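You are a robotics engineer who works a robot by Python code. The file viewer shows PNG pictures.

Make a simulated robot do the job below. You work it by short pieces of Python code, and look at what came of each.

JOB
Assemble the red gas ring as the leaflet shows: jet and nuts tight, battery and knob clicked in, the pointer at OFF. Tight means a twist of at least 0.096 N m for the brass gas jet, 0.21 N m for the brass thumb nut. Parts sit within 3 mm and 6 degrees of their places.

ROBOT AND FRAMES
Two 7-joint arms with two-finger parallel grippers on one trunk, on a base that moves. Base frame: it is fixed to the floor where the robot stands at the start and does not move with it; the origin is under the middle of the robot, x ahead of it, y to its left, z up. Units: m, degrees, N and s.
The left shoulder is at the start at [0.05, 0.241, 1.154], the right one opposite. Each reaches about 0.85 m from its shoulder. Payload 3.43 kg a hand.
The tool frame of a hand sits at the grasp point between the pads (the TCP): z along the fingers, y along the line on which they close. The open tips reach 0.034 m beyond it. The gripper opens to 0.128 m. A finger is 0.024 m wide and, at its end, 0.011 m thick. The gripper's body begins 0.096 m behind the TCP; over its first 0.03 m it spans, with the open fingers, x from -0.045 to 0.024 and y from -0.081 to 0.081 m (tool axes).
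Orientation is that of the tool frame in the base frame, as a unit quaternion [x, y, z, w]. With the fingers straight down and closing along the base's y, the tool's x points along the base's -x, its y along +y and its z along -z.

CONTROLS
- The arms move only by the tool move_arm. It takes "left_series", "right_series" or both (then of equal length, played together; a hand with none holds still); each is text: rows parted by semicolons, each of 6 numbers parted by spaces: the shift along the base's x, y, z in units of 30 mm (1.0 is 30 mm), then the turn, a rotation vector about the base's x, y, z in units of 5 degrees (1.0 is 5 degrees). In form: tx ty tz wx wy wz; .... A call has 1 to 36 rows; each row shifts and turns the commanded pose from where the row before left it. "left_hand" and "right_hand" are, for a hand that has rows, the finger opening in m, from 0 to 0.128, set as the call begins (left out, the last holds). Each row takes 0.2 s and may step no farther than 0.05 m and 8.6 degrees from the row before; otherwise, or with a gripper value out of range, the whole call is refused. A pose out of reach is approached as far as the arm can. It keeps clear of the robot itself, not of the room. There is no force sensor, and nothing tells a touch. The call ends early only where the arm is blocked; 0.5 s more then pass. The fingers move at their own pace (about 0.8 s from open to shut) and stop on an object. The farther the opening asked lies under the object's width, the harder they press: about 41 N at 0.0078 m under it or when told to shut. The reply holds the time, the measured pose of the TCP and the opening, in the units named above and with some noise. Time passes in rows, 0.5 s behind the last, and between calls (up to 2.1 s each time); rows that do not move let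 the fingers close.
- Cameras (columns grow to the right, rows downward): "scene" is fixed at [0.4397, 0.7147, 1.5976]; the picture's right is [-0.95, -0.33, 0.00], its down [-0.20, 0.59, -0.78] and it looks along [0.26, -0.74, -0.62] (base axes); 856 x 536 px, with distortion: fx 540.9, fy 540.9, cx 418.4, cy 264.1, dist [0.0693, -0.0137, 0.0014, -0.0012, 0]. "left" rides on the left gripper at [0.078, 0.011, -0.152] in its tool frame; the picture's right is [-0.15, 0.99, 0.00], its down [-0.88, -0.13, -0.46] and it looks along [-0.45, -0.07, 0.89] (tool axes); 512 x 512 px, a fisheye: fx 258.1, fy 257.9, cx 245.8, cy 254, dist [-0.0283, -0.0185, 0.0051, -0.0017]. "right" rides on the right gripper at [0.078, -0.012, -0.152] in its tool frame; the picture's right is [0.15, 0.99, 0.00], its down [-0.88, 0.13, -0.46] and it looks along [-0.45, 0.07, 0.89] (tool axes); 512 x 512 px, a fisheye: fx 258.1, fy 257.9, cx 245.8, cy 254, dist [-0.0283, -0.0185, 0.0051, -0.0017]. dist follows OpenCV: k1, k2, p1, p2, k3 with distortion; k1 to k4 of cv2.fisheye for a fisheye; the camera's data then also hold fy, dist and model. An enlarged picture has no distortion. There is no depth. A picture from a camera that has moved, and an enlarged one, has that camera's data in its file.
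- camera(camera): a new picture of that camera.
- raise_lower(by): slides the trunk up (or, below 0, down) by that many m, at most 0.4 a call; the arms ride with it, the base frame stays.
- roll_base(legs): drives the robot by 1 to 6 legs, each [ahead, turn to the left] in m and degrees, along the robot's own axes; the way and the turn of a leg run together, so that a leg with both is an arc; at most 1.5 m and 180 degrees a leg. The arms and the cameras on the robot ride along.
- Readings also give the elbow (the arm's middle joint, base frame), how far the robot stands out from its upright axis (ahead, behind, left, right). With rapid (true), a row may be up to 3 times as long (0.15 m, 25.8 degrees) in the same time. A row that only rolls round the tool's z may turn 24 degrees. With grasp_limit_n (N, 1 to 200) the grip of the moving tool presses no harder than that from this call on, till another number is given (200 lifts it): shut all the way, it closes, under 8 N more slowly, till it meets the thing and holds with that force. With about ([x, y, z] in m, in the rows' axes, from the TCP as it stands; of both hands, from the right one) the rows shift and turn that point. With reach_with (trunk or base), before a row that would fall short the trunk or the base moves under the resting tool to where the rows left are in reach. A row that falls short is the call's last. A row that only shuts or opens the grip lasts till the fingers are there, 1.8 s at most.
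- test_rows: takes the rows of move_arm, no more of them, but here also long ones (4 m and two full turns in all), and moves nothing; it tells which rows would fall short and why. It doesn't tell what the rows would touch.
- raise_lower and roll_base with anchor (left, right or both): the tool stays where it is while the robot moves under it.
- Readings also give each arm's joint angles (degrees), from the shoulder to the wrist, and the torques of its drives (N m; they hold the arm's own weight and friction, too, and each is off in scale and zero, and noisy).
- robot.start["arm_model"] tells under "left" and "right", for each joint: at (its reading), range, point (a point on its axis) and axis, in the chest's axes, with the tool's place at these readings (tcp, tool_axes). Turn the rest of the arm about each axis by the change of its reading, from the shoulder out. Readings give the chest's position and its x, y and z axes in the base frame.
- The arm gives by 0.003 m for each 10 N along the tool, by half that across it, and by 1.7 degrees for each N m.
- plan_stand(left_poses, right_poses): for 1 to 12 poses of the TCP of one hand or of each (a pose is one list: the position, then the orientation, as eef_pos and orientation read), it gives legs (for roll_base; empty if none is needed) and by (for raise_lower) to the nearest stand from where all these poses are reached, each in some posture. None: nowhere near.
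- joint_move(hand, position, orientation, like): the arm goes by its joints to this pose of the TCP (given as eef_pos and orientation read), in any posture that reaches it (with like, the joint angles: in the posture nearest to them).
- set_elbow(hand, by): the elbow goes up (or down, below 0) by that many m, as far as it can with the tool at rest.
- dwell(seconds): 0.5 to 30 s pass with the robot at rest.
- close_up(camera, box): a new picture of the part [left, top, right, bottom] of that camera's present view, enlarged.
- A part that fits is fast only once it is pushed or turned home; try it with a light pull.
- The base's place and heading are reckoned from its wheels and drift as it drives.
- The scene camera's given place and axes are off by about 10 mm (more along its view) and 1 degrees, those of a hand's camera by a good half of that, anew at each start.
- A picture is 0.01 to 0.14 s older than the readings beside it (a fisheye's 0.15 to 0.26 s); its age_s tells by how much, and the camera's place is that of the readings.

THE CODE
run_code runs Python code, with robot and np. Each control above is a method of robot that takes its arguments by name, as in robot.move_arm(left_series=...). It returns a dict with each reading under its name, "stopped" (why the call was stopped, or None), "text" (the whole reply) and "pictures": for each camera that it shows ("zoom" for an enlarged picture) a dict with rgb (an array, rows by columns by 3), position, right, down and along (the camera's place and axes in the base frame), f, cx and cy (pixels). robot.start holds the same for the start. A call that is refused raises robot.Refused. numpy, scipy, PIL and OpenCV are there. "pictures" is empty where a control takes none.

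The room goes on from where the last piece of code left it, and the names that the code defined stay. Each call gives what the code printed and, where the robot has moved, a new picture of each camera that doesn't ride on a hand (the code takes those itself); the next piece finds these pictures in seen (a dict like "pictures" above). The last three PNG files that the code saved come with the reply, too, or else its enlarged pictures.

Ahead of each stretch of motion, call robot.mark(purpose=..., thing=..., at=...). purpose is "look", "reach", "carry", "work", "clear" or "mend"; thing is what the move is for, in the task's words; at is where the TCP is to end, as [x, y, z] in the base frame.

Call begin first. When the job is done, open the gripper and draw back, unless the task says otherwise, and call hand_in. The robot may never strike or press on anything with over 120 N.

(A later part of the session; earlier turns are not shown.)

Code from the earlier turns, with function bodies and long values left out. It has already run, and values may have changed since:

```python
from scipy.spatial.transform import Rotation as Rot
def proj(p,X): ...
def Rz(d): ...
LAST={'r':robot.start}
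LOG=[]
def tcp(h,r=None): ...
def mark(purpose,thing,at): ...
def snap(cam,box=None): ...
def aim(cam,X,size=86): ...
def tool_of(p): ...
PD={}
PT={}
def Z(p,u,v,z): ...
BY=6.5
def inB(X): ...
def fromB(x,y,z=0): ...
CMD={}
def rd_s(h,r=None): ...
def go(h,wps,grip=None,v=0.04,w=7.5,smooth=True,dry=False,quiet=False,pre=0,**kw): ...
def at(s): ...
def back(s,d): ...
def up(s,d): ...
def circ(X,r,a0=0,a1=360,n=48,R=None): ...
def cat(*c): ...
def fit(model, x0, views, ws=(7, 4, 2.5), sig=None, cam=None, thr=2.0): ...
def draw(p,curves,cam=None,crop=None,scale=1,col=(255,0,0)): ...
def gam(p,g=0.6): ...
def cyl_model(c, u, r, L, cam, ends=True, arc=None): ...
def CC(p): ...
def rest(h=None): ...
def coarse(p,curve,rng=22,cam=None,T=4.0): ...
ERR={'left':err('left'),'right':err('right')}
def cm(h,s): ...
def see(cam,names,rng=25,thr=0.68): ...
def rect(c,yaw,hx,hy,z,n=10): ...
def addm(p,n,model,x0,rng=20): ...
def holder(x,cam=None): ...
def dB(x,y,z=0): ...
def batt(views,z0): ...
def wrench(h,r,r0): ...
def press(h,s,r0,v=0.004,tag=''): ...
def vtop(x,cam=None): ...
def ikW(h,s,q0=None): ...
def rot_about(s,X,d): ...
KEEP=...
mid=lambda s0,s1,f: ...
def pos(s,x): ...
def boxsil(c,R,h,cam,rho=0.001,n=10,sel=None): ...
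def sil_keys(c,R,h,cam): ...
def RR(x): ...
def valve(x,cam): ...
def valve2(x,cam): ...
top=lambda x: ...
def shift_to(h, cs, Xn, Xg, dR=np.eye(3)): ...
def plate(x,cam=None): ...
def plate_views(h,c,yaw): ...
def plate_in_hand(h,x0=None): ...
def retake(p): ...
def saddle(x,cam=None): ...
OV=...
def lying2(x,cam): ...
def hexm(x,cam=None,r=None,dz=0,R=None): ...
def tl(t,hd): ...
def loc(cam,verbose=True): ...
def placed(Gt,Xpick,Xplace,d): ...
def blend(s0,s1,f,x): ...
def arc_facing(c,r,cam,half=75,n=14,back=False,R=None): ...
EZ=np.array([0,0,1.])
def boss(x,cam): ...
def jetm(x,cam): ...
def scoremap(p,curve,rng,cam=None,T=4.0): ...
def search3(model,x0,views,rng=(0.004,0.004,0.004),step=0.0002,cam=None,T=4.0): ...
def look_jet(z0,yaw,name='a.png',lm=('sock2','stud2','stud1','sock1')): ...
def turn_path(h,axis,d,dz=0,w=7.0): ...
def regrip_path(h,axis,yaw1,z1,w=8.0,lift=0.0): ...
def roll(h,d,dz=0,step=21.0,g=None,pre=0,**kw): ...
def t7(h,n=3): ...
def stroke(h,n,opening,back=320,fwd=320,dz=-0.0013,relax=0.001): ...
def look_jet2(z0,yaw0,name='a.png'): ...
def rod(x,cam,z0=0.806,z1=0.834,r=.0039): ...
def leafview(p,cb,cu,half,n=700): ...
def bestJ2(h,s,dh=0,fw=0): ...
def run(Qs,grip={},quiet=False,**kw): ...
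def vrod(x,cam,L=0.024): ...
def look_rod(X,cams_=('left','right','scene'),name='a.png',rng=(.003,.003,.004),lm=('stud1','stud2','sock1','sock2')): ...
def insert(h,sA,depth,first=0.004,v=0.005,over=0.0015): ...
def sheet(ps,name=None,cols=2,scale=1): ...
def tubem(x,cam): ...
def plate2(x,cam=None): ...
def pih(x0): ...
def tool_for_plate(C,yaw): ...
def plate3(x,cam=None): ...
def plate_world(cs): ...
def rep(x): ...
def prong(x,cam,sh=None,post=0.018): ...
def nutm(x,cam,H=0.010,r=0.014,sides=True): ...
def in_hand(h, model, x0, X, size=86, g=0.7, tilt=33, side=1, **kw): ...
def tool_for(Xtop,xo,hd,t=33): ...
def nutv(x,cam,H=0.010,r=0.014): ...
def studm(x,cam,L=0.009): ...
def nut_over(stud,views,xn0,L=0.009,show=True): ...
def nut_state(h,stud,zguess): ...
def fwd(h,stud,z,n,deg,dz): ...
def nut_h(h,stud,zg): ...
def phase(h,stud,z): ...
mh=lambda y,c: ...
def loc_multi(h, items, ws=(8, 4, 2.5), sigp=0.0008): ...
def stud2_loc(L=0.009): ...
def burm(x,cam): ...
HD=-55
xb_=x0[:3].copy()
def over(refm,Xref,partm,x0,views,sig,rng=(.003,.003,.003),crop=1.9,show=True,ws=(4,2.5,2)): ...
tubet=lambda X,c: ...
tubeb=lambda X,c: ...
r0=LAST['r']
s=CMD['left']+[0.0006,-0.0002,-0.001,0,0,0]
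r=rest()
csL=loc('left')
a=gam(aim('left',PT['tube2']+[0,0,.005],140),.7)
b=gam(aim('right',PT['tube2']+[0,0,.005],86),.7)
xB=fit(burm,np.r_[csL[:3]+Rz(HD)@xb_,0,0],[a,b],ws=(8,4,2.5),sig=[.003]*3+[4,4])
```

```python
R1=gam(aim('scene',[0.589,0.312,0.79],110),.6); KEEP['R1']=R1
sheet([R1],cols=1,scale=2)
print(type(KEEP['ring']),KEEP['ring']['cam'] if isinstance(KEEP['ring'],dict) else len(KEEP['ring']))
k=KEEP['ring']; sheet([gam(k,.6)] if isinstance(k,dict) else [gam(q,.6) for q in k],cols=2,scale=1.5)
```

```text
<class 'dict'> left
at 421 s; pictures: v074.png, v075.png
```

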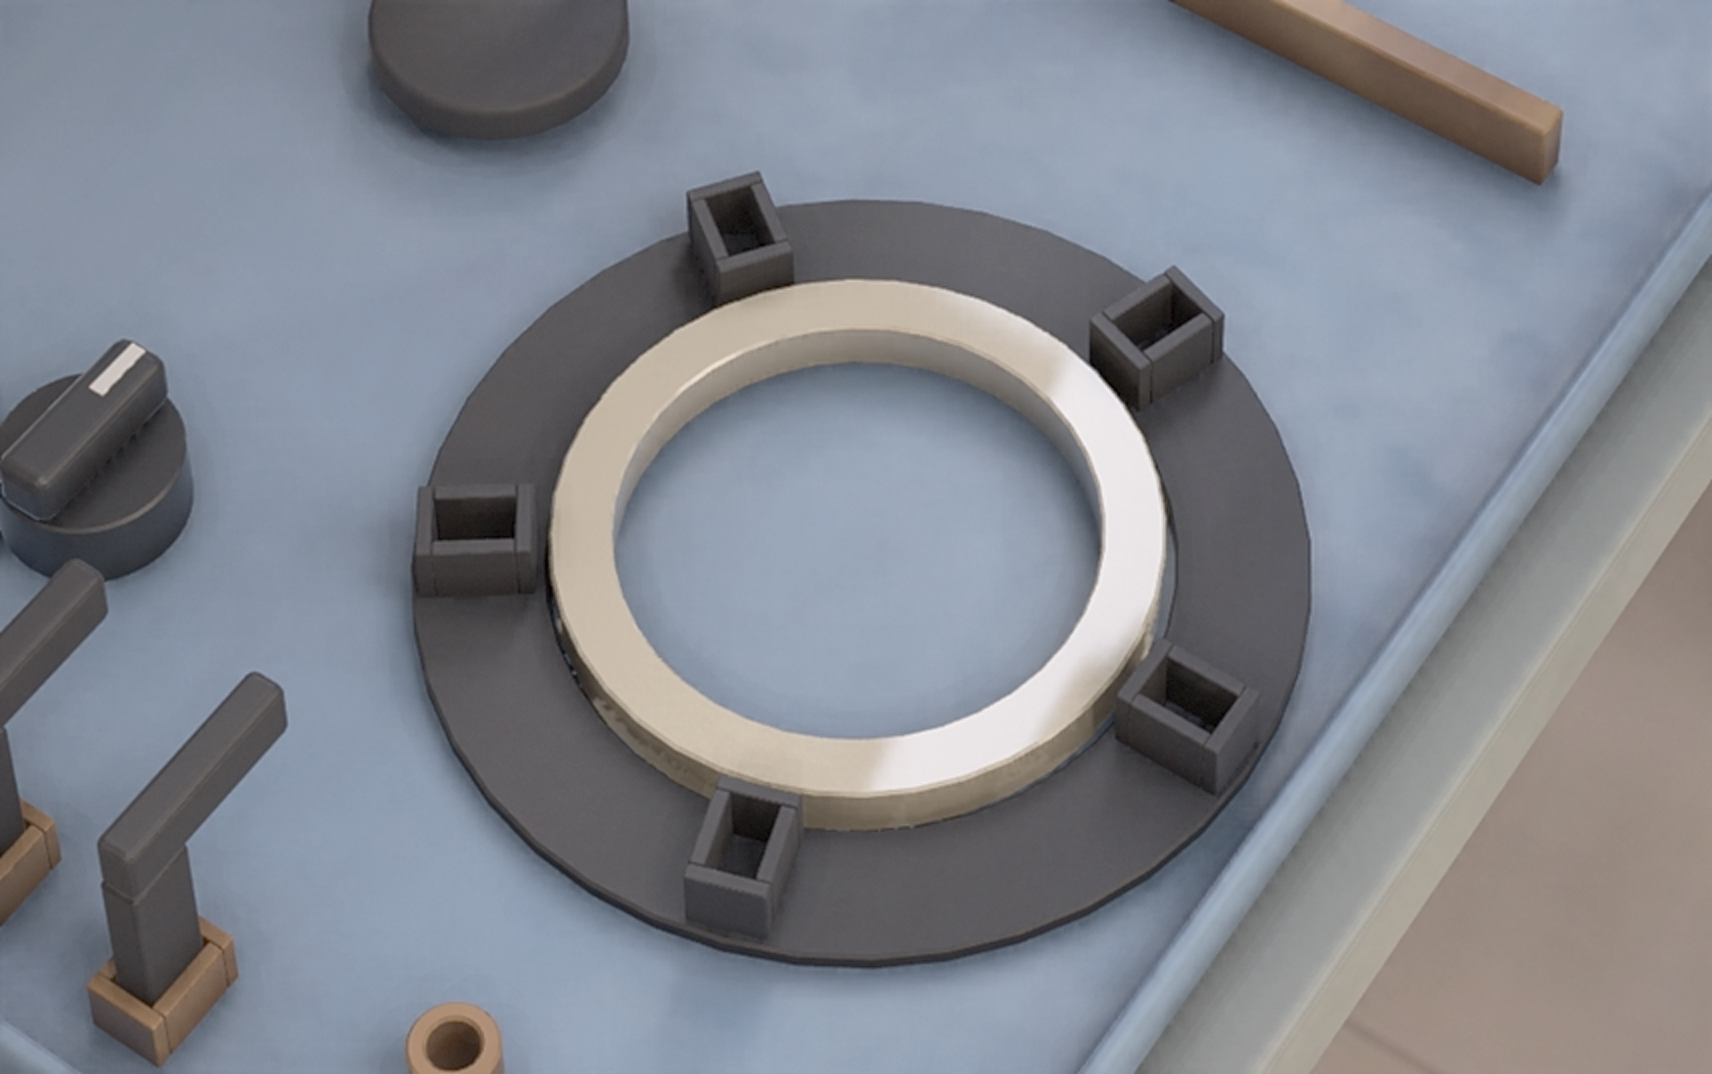

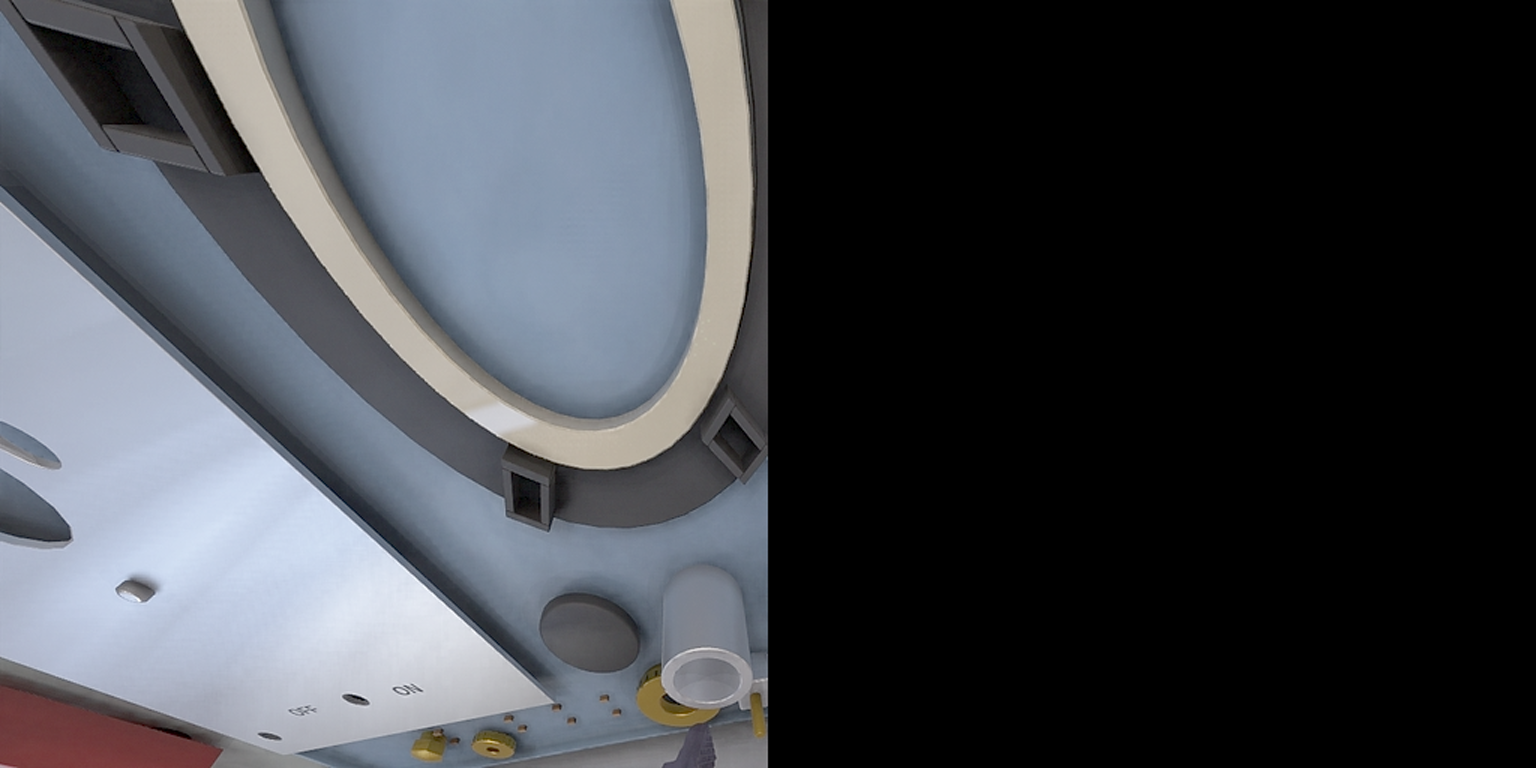

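```python
K1=gam(KEEP['ring'],.6)
def beige(x,cam,sh=None):
    ro,ri,H=BSH if sh is None else sh
    R=Rot.from_rotvec(np.radians([x[3],x[4],0])).as_matrix(); c=np.array(x[:3]); u=R[:,2]
    return cat(circ(c-u*0.0003,ro-0.0002,n=90,R=R),circ(c-u*0.0003,ri+0.0002,n=80,R=R),arc_facing(c-u*(H-0.0003),ri+0.0002,cam,55,30,back=True,R=R))
BSH=[0.0555,0.0448,0.012]
m=lambda y,c:beige(np.r_[y[:3],0,0],c,y[3:])
x0=search3(beige,[0.589,0.312,0.797,0,0],[R1,K1],rng=(.004,.004,.004),step=0.0004)
y=fit(m,np.r_[x0[:3],BSH],[R1,K1],ws=(10,5,2.5,2),sig=[.005]*6); print(y*1000,fit.info); XBG=y[:3]; BSH=list(y[3:])
def sock(c,ang,z,cam=None,o=(0.011,0.0075),i=(0.008,0.0046)): return cat(rect(c,ang,o[0],o[1],z,6),rect(c,ang,i[0],i[1],z,6))
KSH=[0.0815,0.0705,0.013,0.011,0.0075,0.008,0.0046]
def black(x,cam,sh=None,ks=range(5),rim=True):
    ro,rs,hs,o0,o1,i0,i1=KSH if sh is None else sh     # x: centre at the socket tops' height, yaw of socket 0, tilts
    R=RR(x); L=[circ(np.array([0,0,-hs]),ro,n=90)] if rim else []
    L+=[sock(Rz(72*k)@[rs,0,0],72*k,0,o=(o0,o1),i=(i0,i1)) for k in ks]
    P,T=cat(*L); return P@R.T+x[:3],T@R.T
m2=lambda y,c:black(np.r_[y[:4],0,0],c,y[4:])
y2=fit(m2,np.r_[0.589,0.312,0.8008,180,KSH],[R1,K1],ws=(8,5,3,2),sig=[.005]*3+[3]+[.003]*7); print(y2*np.r_[[1000]*3,1,[1000]*7],fit.info)
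sheet([draw(R1,cat(m(y,CC(R1)),m2(y2,CC(R1))),scale=1.4),draw(K1,cat(m(y,CC(K1)),m2(y2,CC(K1))),scale=1.4)],cols=1)
```

```text
[588.6821 312.5989 794.9951  56.2034  44.3846  10.3438] (263, 0.14)
[587.9478 312.6786 800.8119 179.7367  82.7511  69.8464  14.7004  10.449    7.3356   7.6153   4.6034] (387, 0.19)
at 421 s; pictures: v076.png
```

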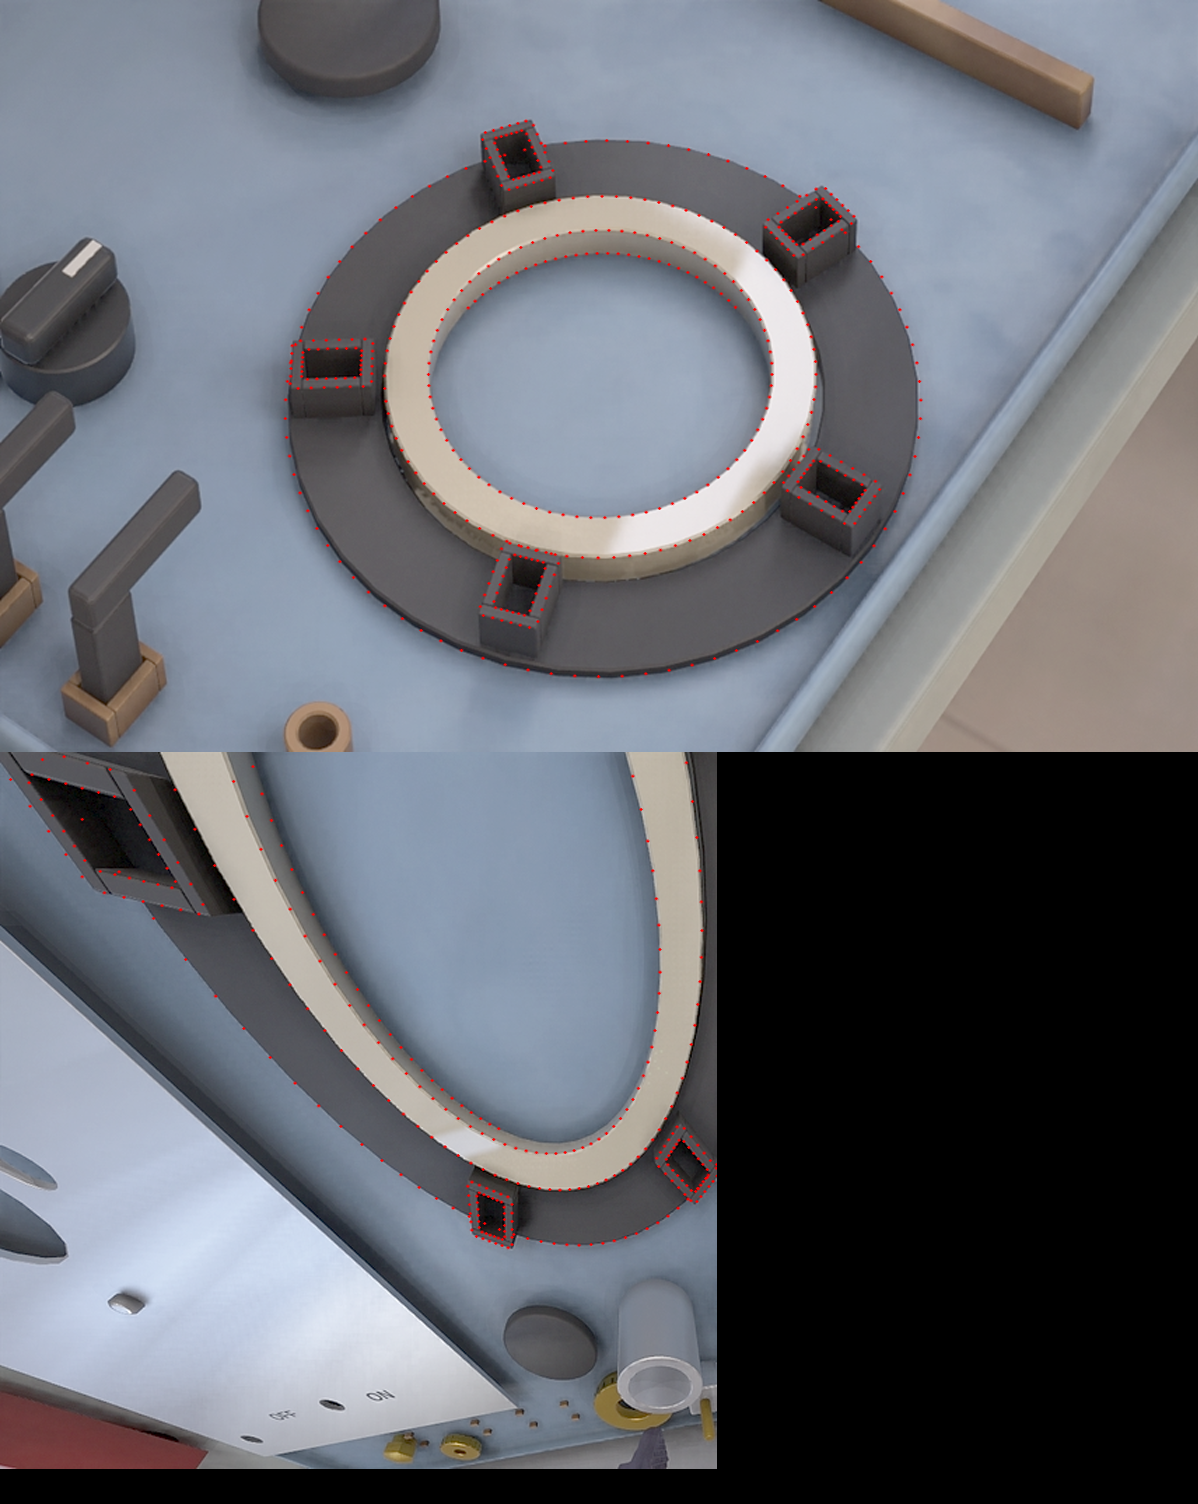

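```python
XK=y2[:4].copy(); KSH=list(y2[4:]); KSH[0]=0.082; KSH[2]=0.0135
s=CMD['left']+[-0.0013,-0.0003,0.0004,0,0,0]
r=go('left',[s],v=0.002,quiet=True,smooth=False)
ERR['left'][:3]=[-0.0003,-0.0006,0.001]
Gg=np.r_[XBG[0]+0.0055,XBG[1],0.7903,0,0,0]; print(ikW('left',Gg,[80,80,-90,135,-90,90,-150]))
s0=CMD['left']
w1=[(up(back(s0,0.012),0.018),0.014),np.r_[0.655,-0.15,0.90,-52,tl(31,-52)]]
w2=[np.r_[0.64,0.03,0.885,-30,tl(16,-30)],np.r_[0.605,0.22,0.855,-8,tl(4,-8)],np.r_[0.596,0.30,0.835,0,0,0],(cm('left',up(Gg,0.024)),0.015)]
Q=go('left',w1+w2,v=0.045,pre=2,dry=True)
for s in Q[::3]: print(np.round(s,3),ikW('left',s)[0])
```

```text
(array([  73,   85,  -90,  122, -101,   76, -140]), np.float64(0.0), array([0.36, 0.49, 1.13]))
rows 19 clear {'table': 34} every row is in reach
[  0.671  -0.187   0.859 -55.     18.928 -27.032] [  88   15 -100  110 -122   59 -128]
[  0.67   -0.186   0.862 -55.     18.928 -27.032] [  88   15  -99  111 -121   59 -128]
[  0.656  -0.144   0.896 -51.122  18.703 -23.846] [  92   21  -96  118 -115   65 -125]
[  0.644  -0.014   0.889 -35.357  15.129 -12.002] [  94   37  -95  128 -105   75 -120]
[  0.624   0.116   0.871 -20.003   9.36   -4.618] [  92   58  -95  133  -99   80 -122]
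[ 0.602  0.245  0.848 -5.521  2.715 -0.493] [  89   78  -96  130  -96   83 -132]
[0.595 0.312 0.816 0.    0.    0.   ] [  85   86  -97  123  -97   80 -140]
at 421 s; pictures: scene
```

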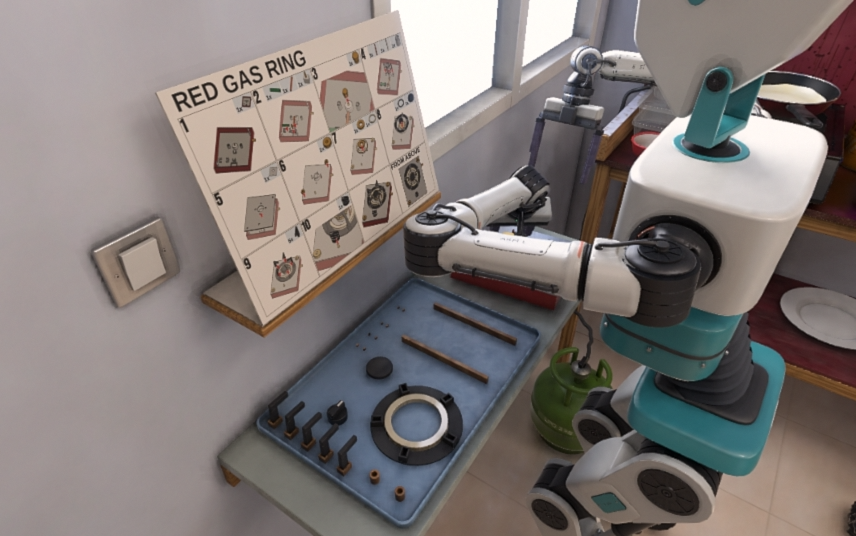

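```python
mark('reach','beige ring',at(Gg))
go('left',w1+w2,v=0.045,pre=2,grip=0.122); rest()
pA=gam(aim('left',XBG,230),.6); PD[('left',len(LOG))]=np.r_[0,0,0,0.7*(tcp('left')[0]-tool_of(pA)[0])]
cs,ims=loc_multi('left',[(pA,lambda c:cat(beige(np.r_[XBG,0,0],c),black(np.r_[XK,0,0],c,rim=False)))],ws=(8,4,2.5,2),sigp=0.0015)
print(np.round((cs-Gg)*[1000,1000,1000,1,1,1],1))
sheet(ims+[gam(aim('right',PT['tube2'],86),.7)],cols=2,scale=1.6)
sheet([snap('scene',[440,200,620,330])],cols=1,scale=1.5)
```

```text
left t 426.4 stopped None 
 cmd [0.5945 0.3132 0.8133 0.     0.     0.    ] 
 rd  [ 0.5939  0.3106  0.8129 -0.0048  0.2712 -0.3116] gap 0.1221 
 q [85.1, 85.7, -98.9, 123.1, -97.8, 78.3, -139.7] tq [6.45, -0.56, 5.35, 1.42, -0.13, 0.2, 0.0] elbow [0.3544 0.488  1.145 ] chest z 1.1511
shift [0.2 0.7 0.1] (369, 0.16) true-cmd [ 0.2 -1.9 -0.1]
[ 0.5 -1.3 22.9 -0.1  0.3 -0.3]
at 427 s; pictures: scene, v077.png, v078.png
```

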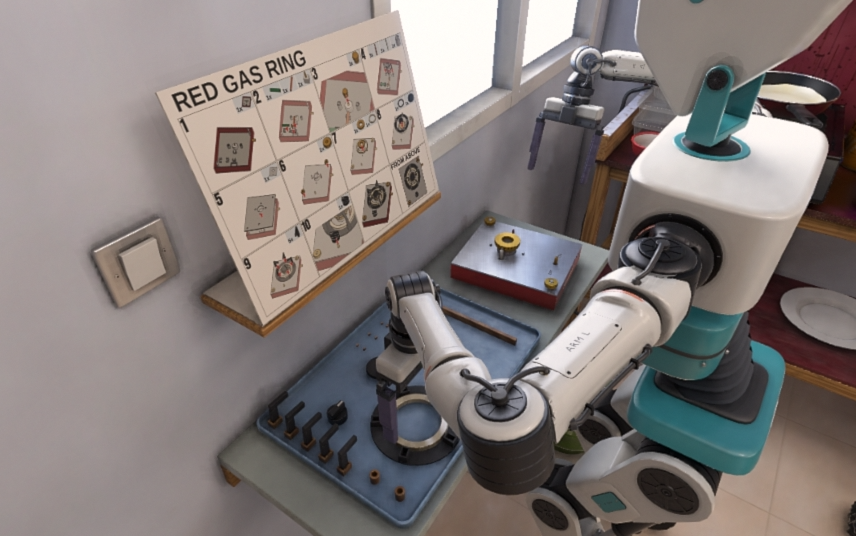

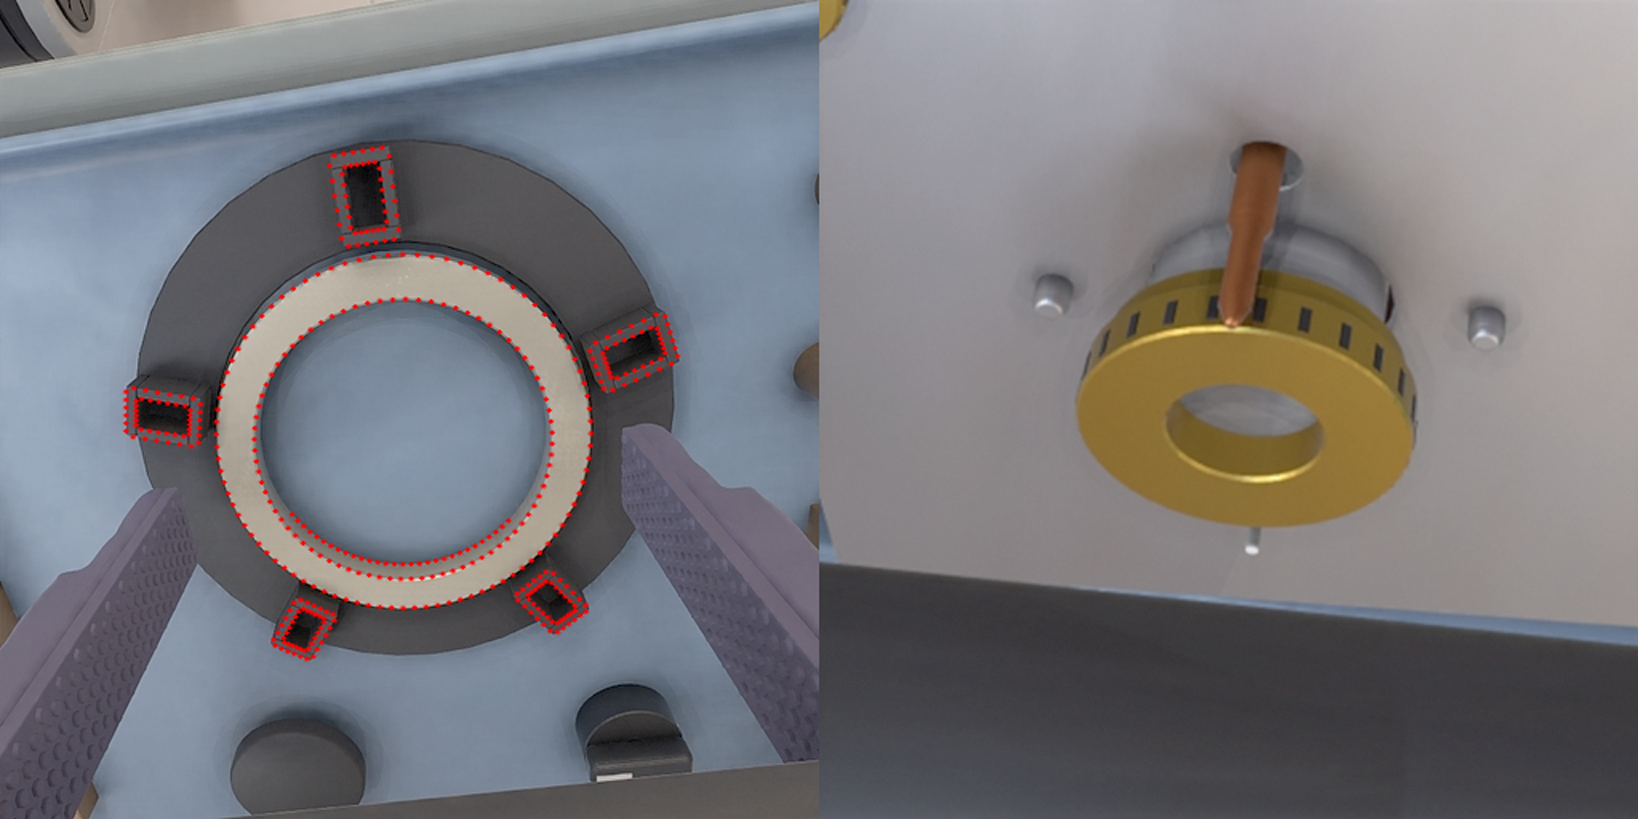

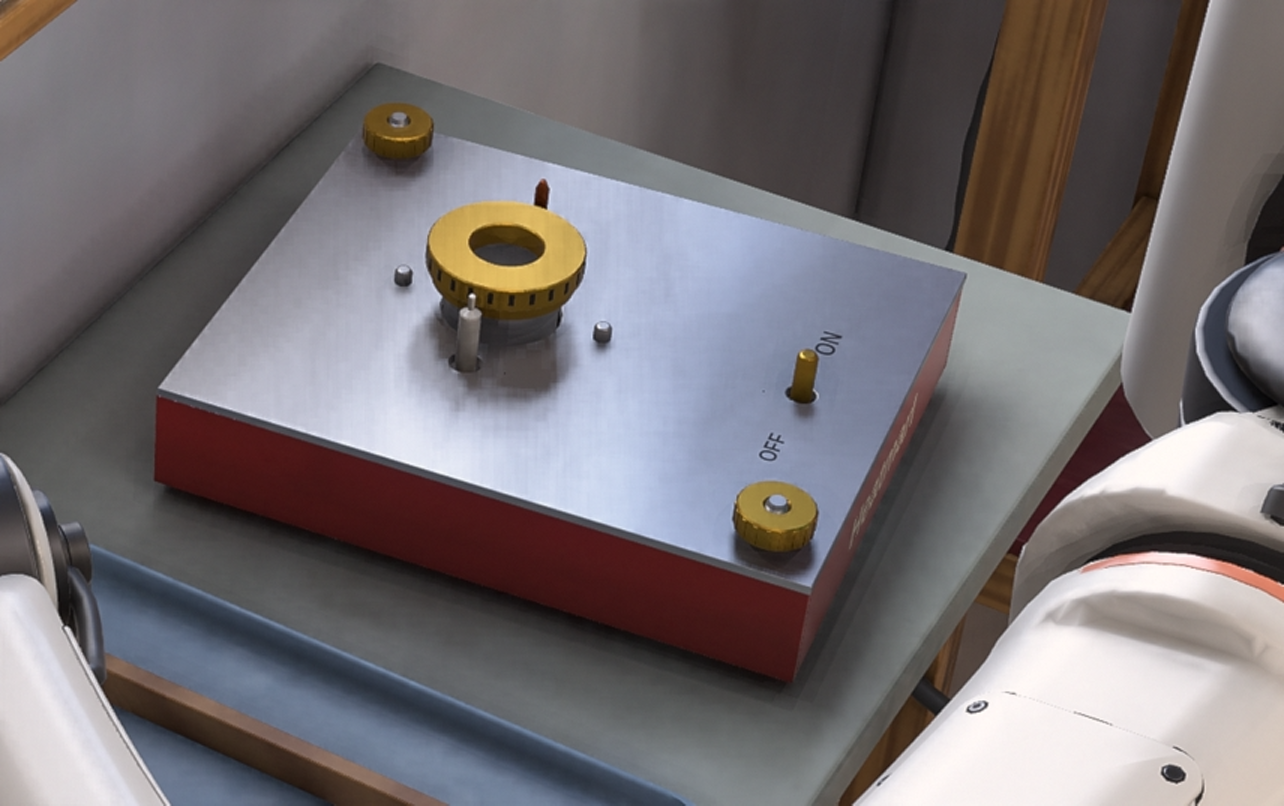

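```python
KEEP['ringtop']=pA
# the plate's pins and the burner, from the scene camera and the resting right camera
see('right',['stud2'],thr=0.6); loc('right'); OV.clear()
sA=gam(aim('scene',PT['tube2'],90),.7); rA=gam(aim('right',PT['tube2'],86),.7)
xB=fit(burm,np.r_[PT['tube2']+[0.0007,0.0005,0.0097],0,0],[sA,rA],ws=(6,3,2),sig=[.003]*3+[3,3]); print('burner',inB(xB[:3]),xB[3:],fit.info)
def pinm(X,c): return cat(cyl_model(X-[0,0,0.0035],EZ,0.0033,0.004,c),arc_facing(X-[0,0,0.0008],0.003,c,70,12,back=True))
def pins(x,c): return cat(*[pinm(np.array(x[:3])+Rz(x[3])@[s*0.0406,0,0],c) for s in(-1,1)])
xp=fit(pins,np.r_[fromB(0,0,0.8387),BY],[sA,rA],ws=(6,3,2),sig=[.003]*3+[1]); print('pins',inB(xp[:3]),xp[3],fit.info)
ims=[draw(p,cat(burm(xB,CC(p)),pins(xp,CC(p))),crop=400) for p in(sA,rA)]
Gg[2]=0.7897; r0=LAST['r']
go('left',[cm('left',up(Gg,0.008)),(cm('left',Gg),0.004)],v=0.01,quiet=True); r=rest(); print(wrench('left',r,r0))
pA=gam(aim('left',XBG,230),.6); PD[('left',len(LOG))]=np.r_[0,0,0,0.7*(tcp('left')[0]-tool_of(pA)[0])]
cs,im=loc_multi('left',[(pA,lambda c:cat(beige(np.r_[XBG,0,0],c),black(np.r_[XK,0,0],c,rim=False)))],ws=(8,4,2.5,2),sigp=0.0015)
d=(cs-Gg)[:3]*1000; print(np.round(d,1))
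sheet(ims+[pA],cols=3,scale=1.25)
```

```text
0.96 [2 4] stud2 280.5 257.3 r 3.01 (49, 0.06)
right true-rd [ 0.5 -0.5  0. ] true-cmd [ 3.38 -1.75 -2.23  0.31 -0.04  0.03] {'stud2': 0.7}
burner [ -0.    0.5 863.2] [ 0.2585 -0.5815] (81, 0.22)
pins [ -0.5  -0.5 838.1] 6.723467304958405 (106, 0.39)
[-0.1  0.2  0.6]
shift [0.7 0.8 0.2] (362, 0.15) true-cmd [ 0.2 -0.   1.3]
[0.  1.8 1.3]
at 429 s; pictures: scene, v079.png
```

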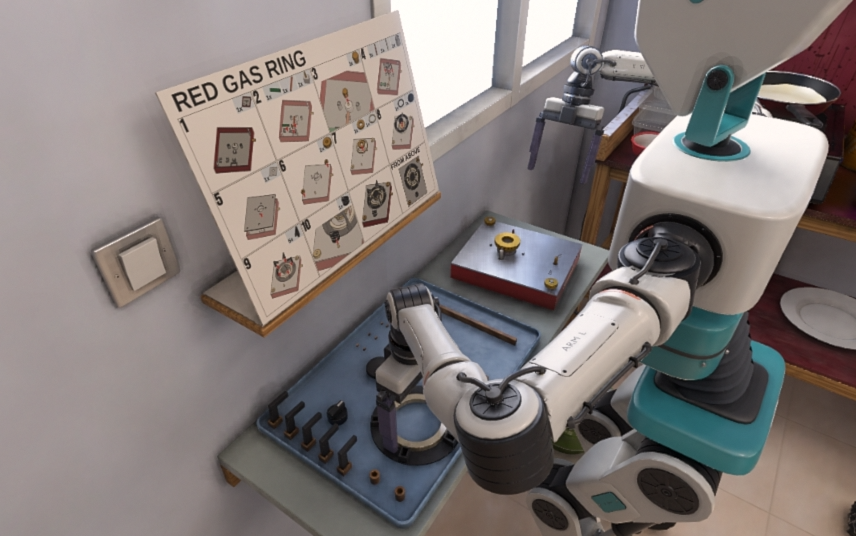

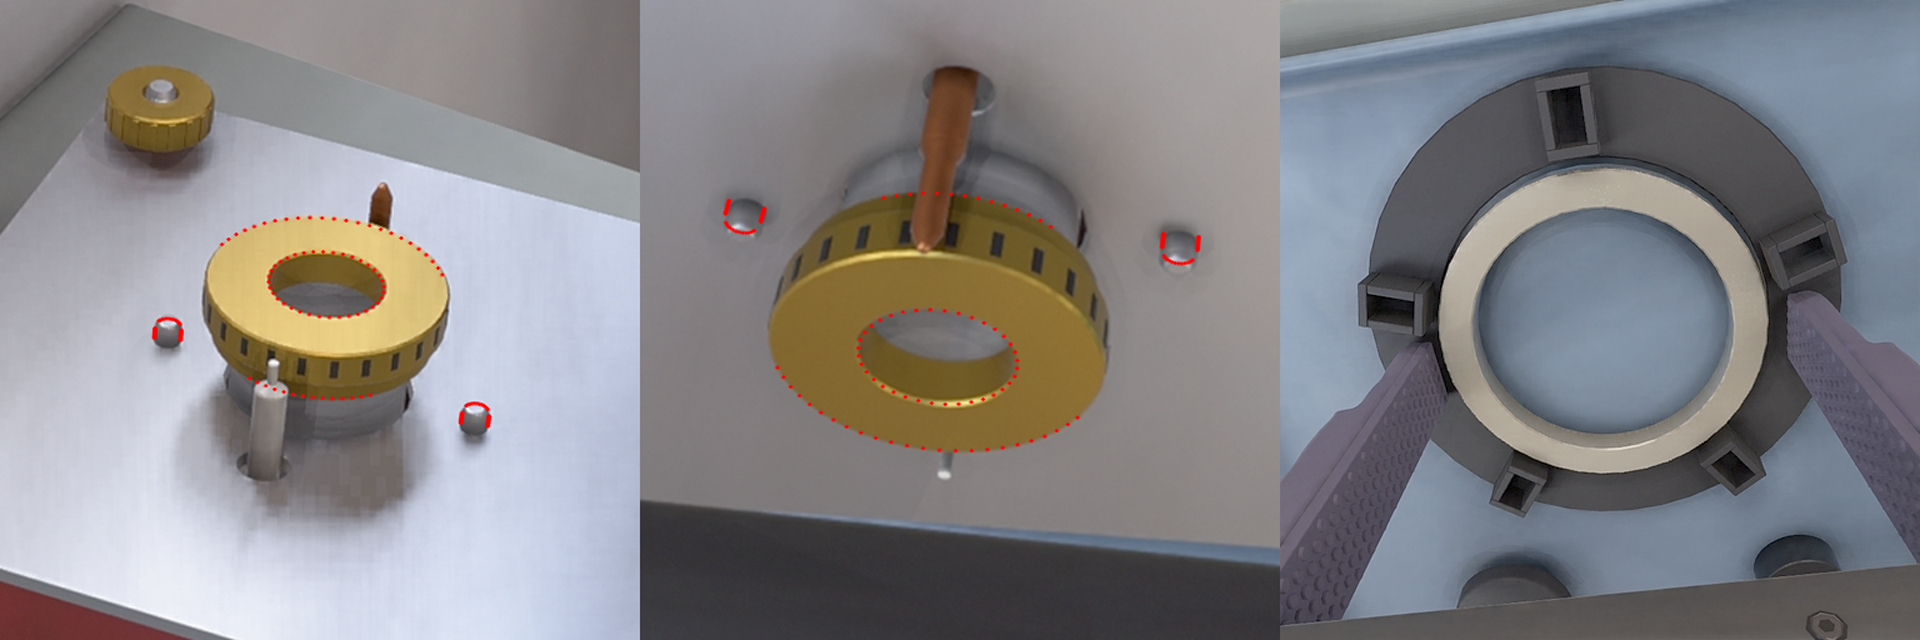

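```python
XPIN=xp.copy(); XBUR=xB.copy()
s=CMD['left']+[0,-0.0013,-0.0015,0,0,0]
r0=run({'left':np.array([CMD['left'],s,s,s,s])},{'left':0.0},quiet=True,grasp_limit_n=32); print(r0['left_finger_gap'])
mark('carry','beige ring',at(np.r_[fromB(0,0,0.89),0,0,0]))
r=go('left',[(up(s,0.008),0.006),(up(s,0.032),0.016)],quiet=True); r=rest(); print(wrench('left',r,r0),r['left_finger_gap'])
xg,p,cam=in_hand('left',beige,np.array([-0.0055,0,0.005,0,0]),rd_s('left')[:3],size=220,g=.6,tilt=0,ws=(12,6,2.5),sig=[.003]*3+[5,5]); print(xg*[1000,1000,1000,1,1],fit.info)
sheet([draw(p,beige(xg,cam(p)),cam=cam)],cols=1,scale=1.5)
```

```text
0.111
[ 0.1 -0.2 -0.6] 0.111
[-5.374  -0.1958  5.5513  0.2248  0.2538] (181, 0.17)
at 432 s; pictures: scene, v080.png
```

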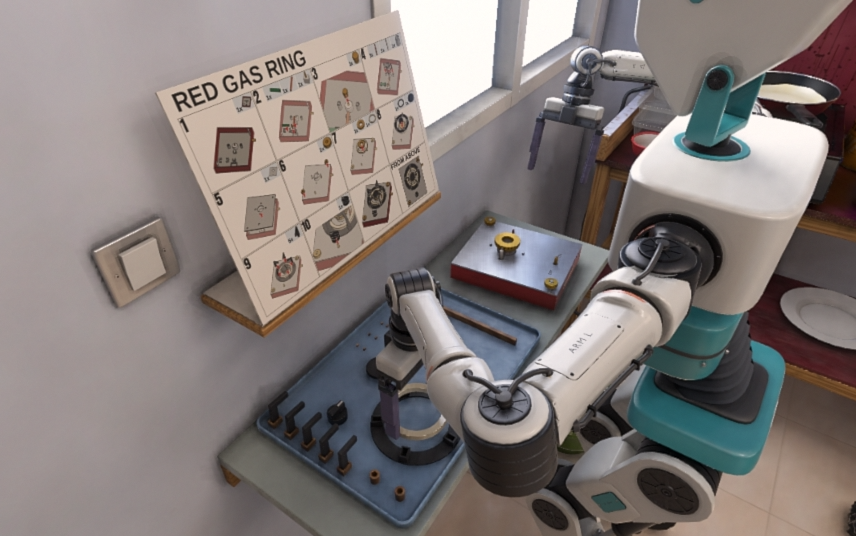

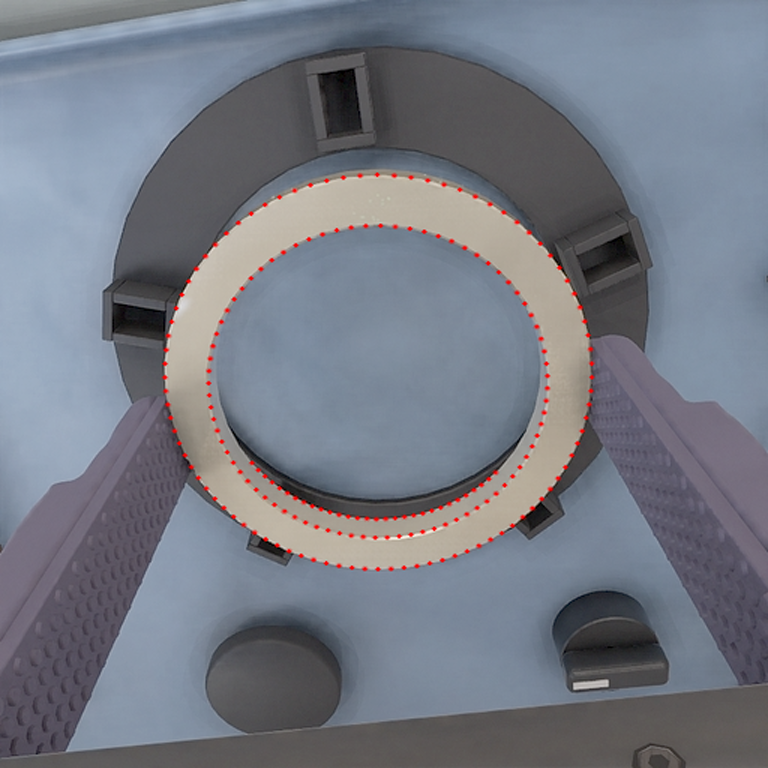

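```python
xg_=xg[:3].copy(); CEN=np.r_[XPIN[:2]+(Rz(BY)@[0,0.0004,0])[:2],0]
ERR['left'][:3]=[-0.0005,-0.001,0.0005]
sN=np.r_[CEN+[0,0,0.885]-xg_,0,0,0]
wl=[np.r_[0.60,0.25,0.86,0,0,0],np.r_[0.625,0.08,0.893,0,0,0],np.r_[0.666,-0.165,0.893,0,0,0],(cm('left',sN),0.014)]
Q=go('left',wl,v=0.035,dry=True)
go('left',wl,v=0.035); rest()
PT['bur2']=XBUR[:3].copy()
def relocL():
    k=('left',len(LOG)); p=snap('left'); PD[k]=np.r_[0,0,0,0.7*(tcp('left')[0]-tool_of(p)[0])]
def burt(X,c): return cat(circ(X-[0,0,0.0004],0.0297,n=48),circ(X,0.0141,n=30))
see('right',['stud2'],thr=0.6); loc('right'); OV.clear(); relocL()
a=gam(aim('left',CEN+[0,0,0.87],220),.7); b=gam(aim('right',CEN+[0,0,0.865],110),.7)
xG=over(burt,PT['bur2'],beige,np.r_[rd_s('left')[:3]+xg_,0,0],[a,b],[.003]*3+[2,2],crop=1.25); print('ring - centre',inB(xG[:3])-inB(CEN))
```

```text
rows 18 clear {'shelf': 24, 'leaf1': 26} every row is in reach
left t 435.7 stopped None 
 cmd [ 0.6716 -0.1803  0.8789  0.      0.      0.    ] 
 rd  [ 0.6717 -0.182   0.8792 -0.0048  0.0147 -0.1136] gap 0.111 
 q [92.6, -7.1, -93.8, 72.0, -86.3, 86.8, -98.8] tq [14.64, -0.15, 5.99, 0.13, -0.07, 0.04, 0.02] elbow [0.6059 0.1133 1.1644] chest z 1.1511
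0.95 [2 3] stud2 280.5 257.2 r 3.01 (49, 0.05)
right true-rd [ 0.5 -0.4  0.1] true-cmd [ 3.38 -1.77 -2.26  0.3  -0.04  0.04] {'stud2': 0.7}
left ref off [-0.1 -0.7] 0.97 (55, 0.42)
right ref off [ 0.1 -0.1] 0.38 (28, 0.26)
part - ref [ 0.9 -0.2 22.1] [0.1 0. ] (230, 0.19) 0.69
ring - centre [  1.3   0.3 885.3]
at 436 s; pictures: scene, v081.png
```

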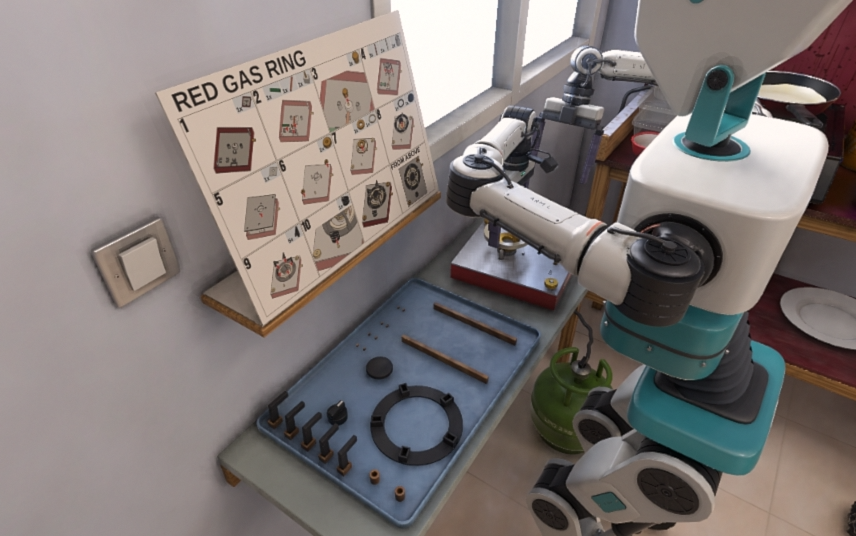

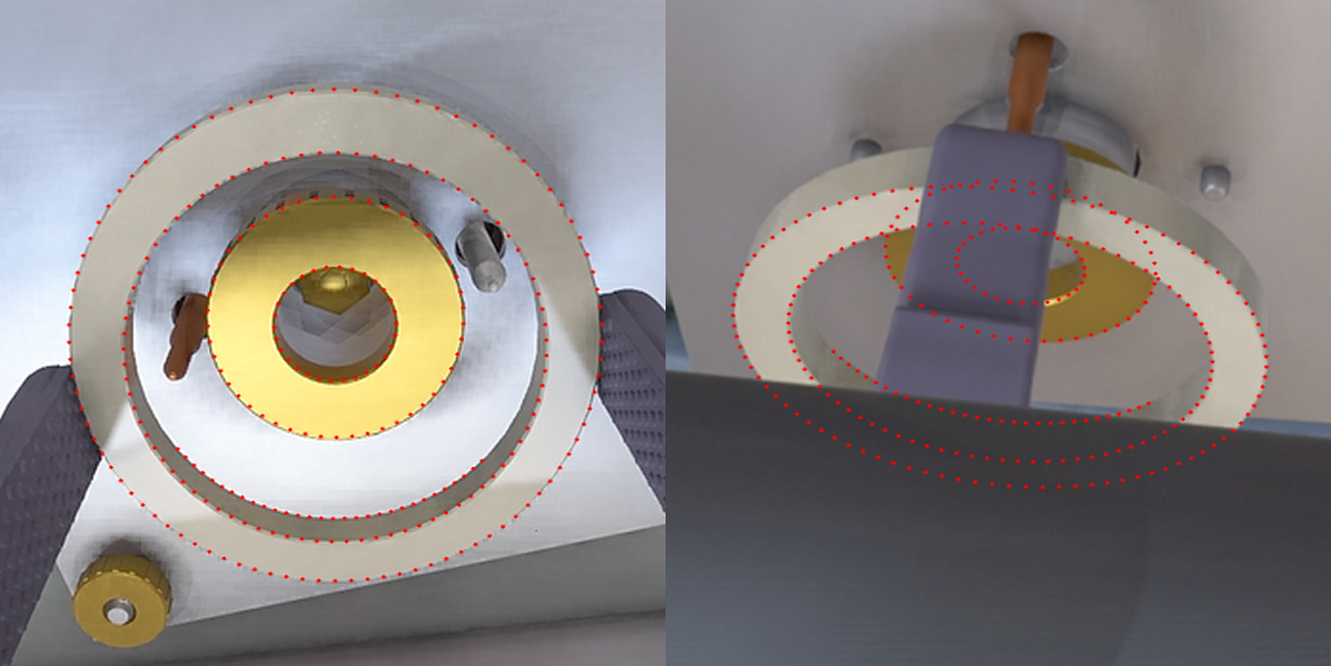

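```python
r0=LAST['r']
s=CMD['left']+dB(-1.3,-0.3,-4)
r=go('left',[(s,0.004),(up(s,-0.030),0.008)],quiet=True); r=rest(); print(wrench('left',r,r0))
see('right',['stud2'],thr=0.6); loc('right'); OV.clear(); relocL()
a=gam(aim('left',CEN+[0,0,0.85],220),.7); b=gam(aim('right',CEN+[0,0,0.85],110),.7)
xG=over(burt,PT['bur2'],beige,np.r_[rd_s('left')[:3]+xg_,0,0],[a,b],[.003]*3+[2,2],crop=1.25); print('ring - centre',inB(xG[:3])-inB(CEN))
sheet([gam(aim('left',fromB(-42,0,0.84),86),.7),gam(aim('scene',CEN+[0,0,0.85],90),.7)],cols=2)
```

```text
[ 0.  -0.4  0.6]
0.94 [3 3] stud2 280.4 257.4 r 3.0 (45, 0.06)
right true-rd [ 0.5 -0.5 -0. ] true-cmd [ 3.38 -1.76 -2.25  0.3  -0.05  0.03] {'stud2': 0.7}
left ref off [-0.4  0.2] 0.97 (45, 0.55)
right ref off [-0.  -0.1] 0.45 (27, 0.41)
part - ref [ -1.   -0.8 -11.5] [0. 0.] (257, 0.23) 0.78
ring - centre [ -0.6  -0.1 851.7]
at 438 s; pictures: scene, v082.png, v083.png
```

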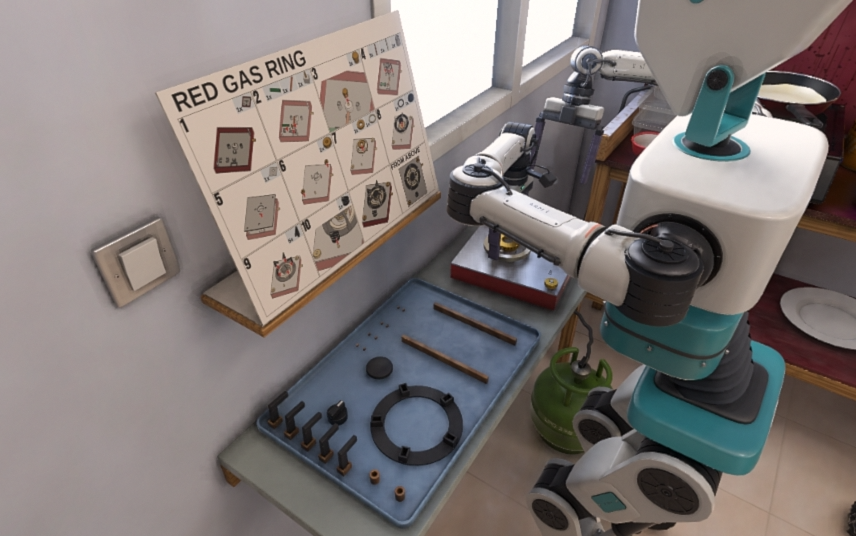

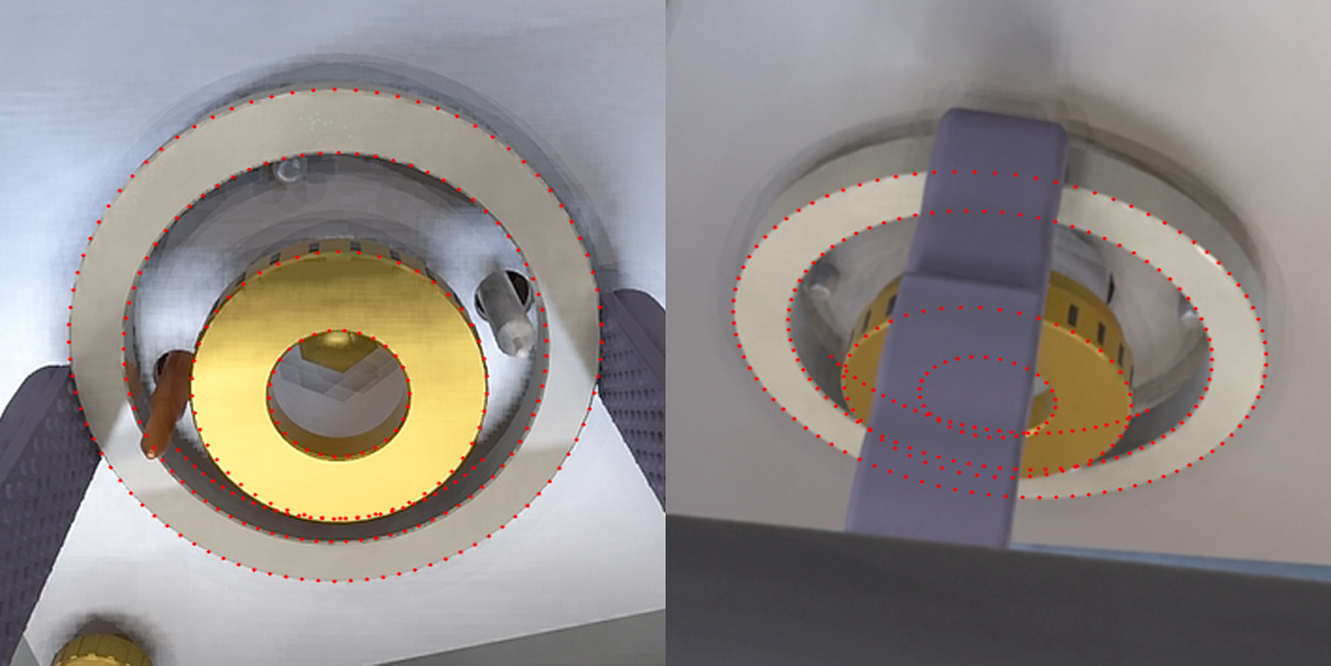

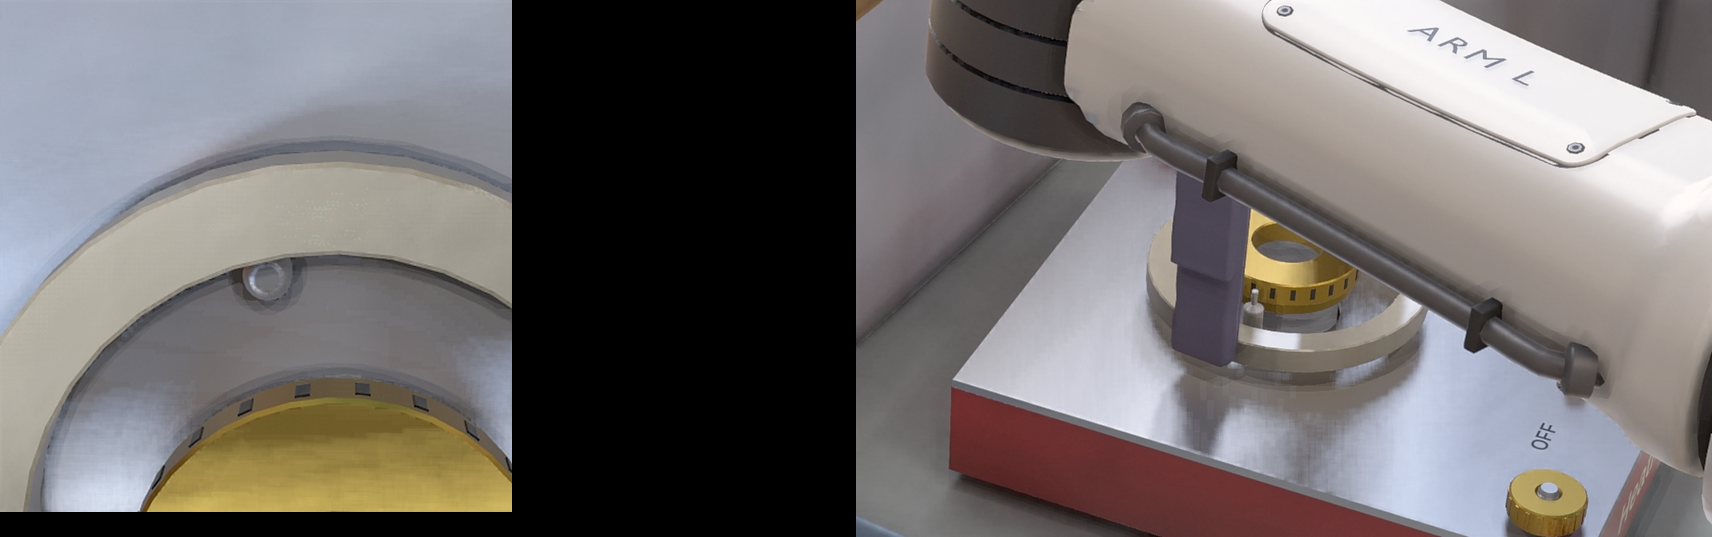

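```python
p=gam(aim('left',fromB(-42,0,0.84),86),.7)
yr=fit(lambda y,c:beige(np.r_[y,0,0],c),xG[:3],[a],ws=(4,2.5,2),sig=[.003,.003,.0002])
Xp=fromB(-41,0,0.8385); d,sc=coarse(p,circ(Xp,0.0023,n=30),15); X=Z(p,*(proj(CC(p),Xp)[0]+d),0.8385)
yp=fit(lambda y,c:circ(np.r_[y,0.8385],0.0023,n=30),X[:2],[p],ws=(3,2),sig=[.002]*2); dd=(Rz(-BY)@np.r_[yr[:2]-yp,0])*1000; print('ring centre from near pin',dd,sc)
dx=np.clip(40.6-dd[0],-1,1); dx=0.5*(dx+0.6); print(dx)
r0=LAST['r']; s=CMD['left']+dB(dx,0.1,-1)
r=go('left',[(s,0.001),(up(s,-0.0088),0.002)],quiet=True); r=rest(); print(wrench('left',r,r0),np.round((rd_s('left')-CMD['left'])*1000,1)[:3])
see('right',['stud2'],thr=0.6); loc('right'); OV.clear(); relocL()
a=gam(aim('left',CEN+[0,0,0.85],220),.7); b=gam(aim('right',CEN+[0,0,0.85],110),.7)
xG=over(burt,PT['bur2'],beige,np.r_[rd_s('left')[:3]+xg_,0,0],[a,b],[.003]*3+[4,4],crop=1.25); print('ring - centre',inB(xG[:3])-inB(CEN))
```

```text
ring centre from near pin [39.6853 -1.0416  0.    ] 0.6671731173906578
0.757353241646672
[-0.5  0.5 -3.3] [-1.3 -0.7  2.9]
0.95 [3 3] stud2 280.1 257.3 r 3.01 (46, 0.05)
right true-rd [ 0.5 -0.5  0. ] true-cmd [ 3.27 -1.78 -2.23  0.3  -0.04  0.03] {'stud2': 0.7}
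left ref off [-0.5  0.6] 0.96 (54, 0.57)
right ref off [ 0.  -0.3] 0.45 (28, 0.28)
part - ref [ -0.9  -1.  -18.6] [-0.2  0.2] (222, 0.35) 0.7
ring - centre [ -0.5  -0.3 844.6]
at 441 s; pictures: scene, v084.png
```

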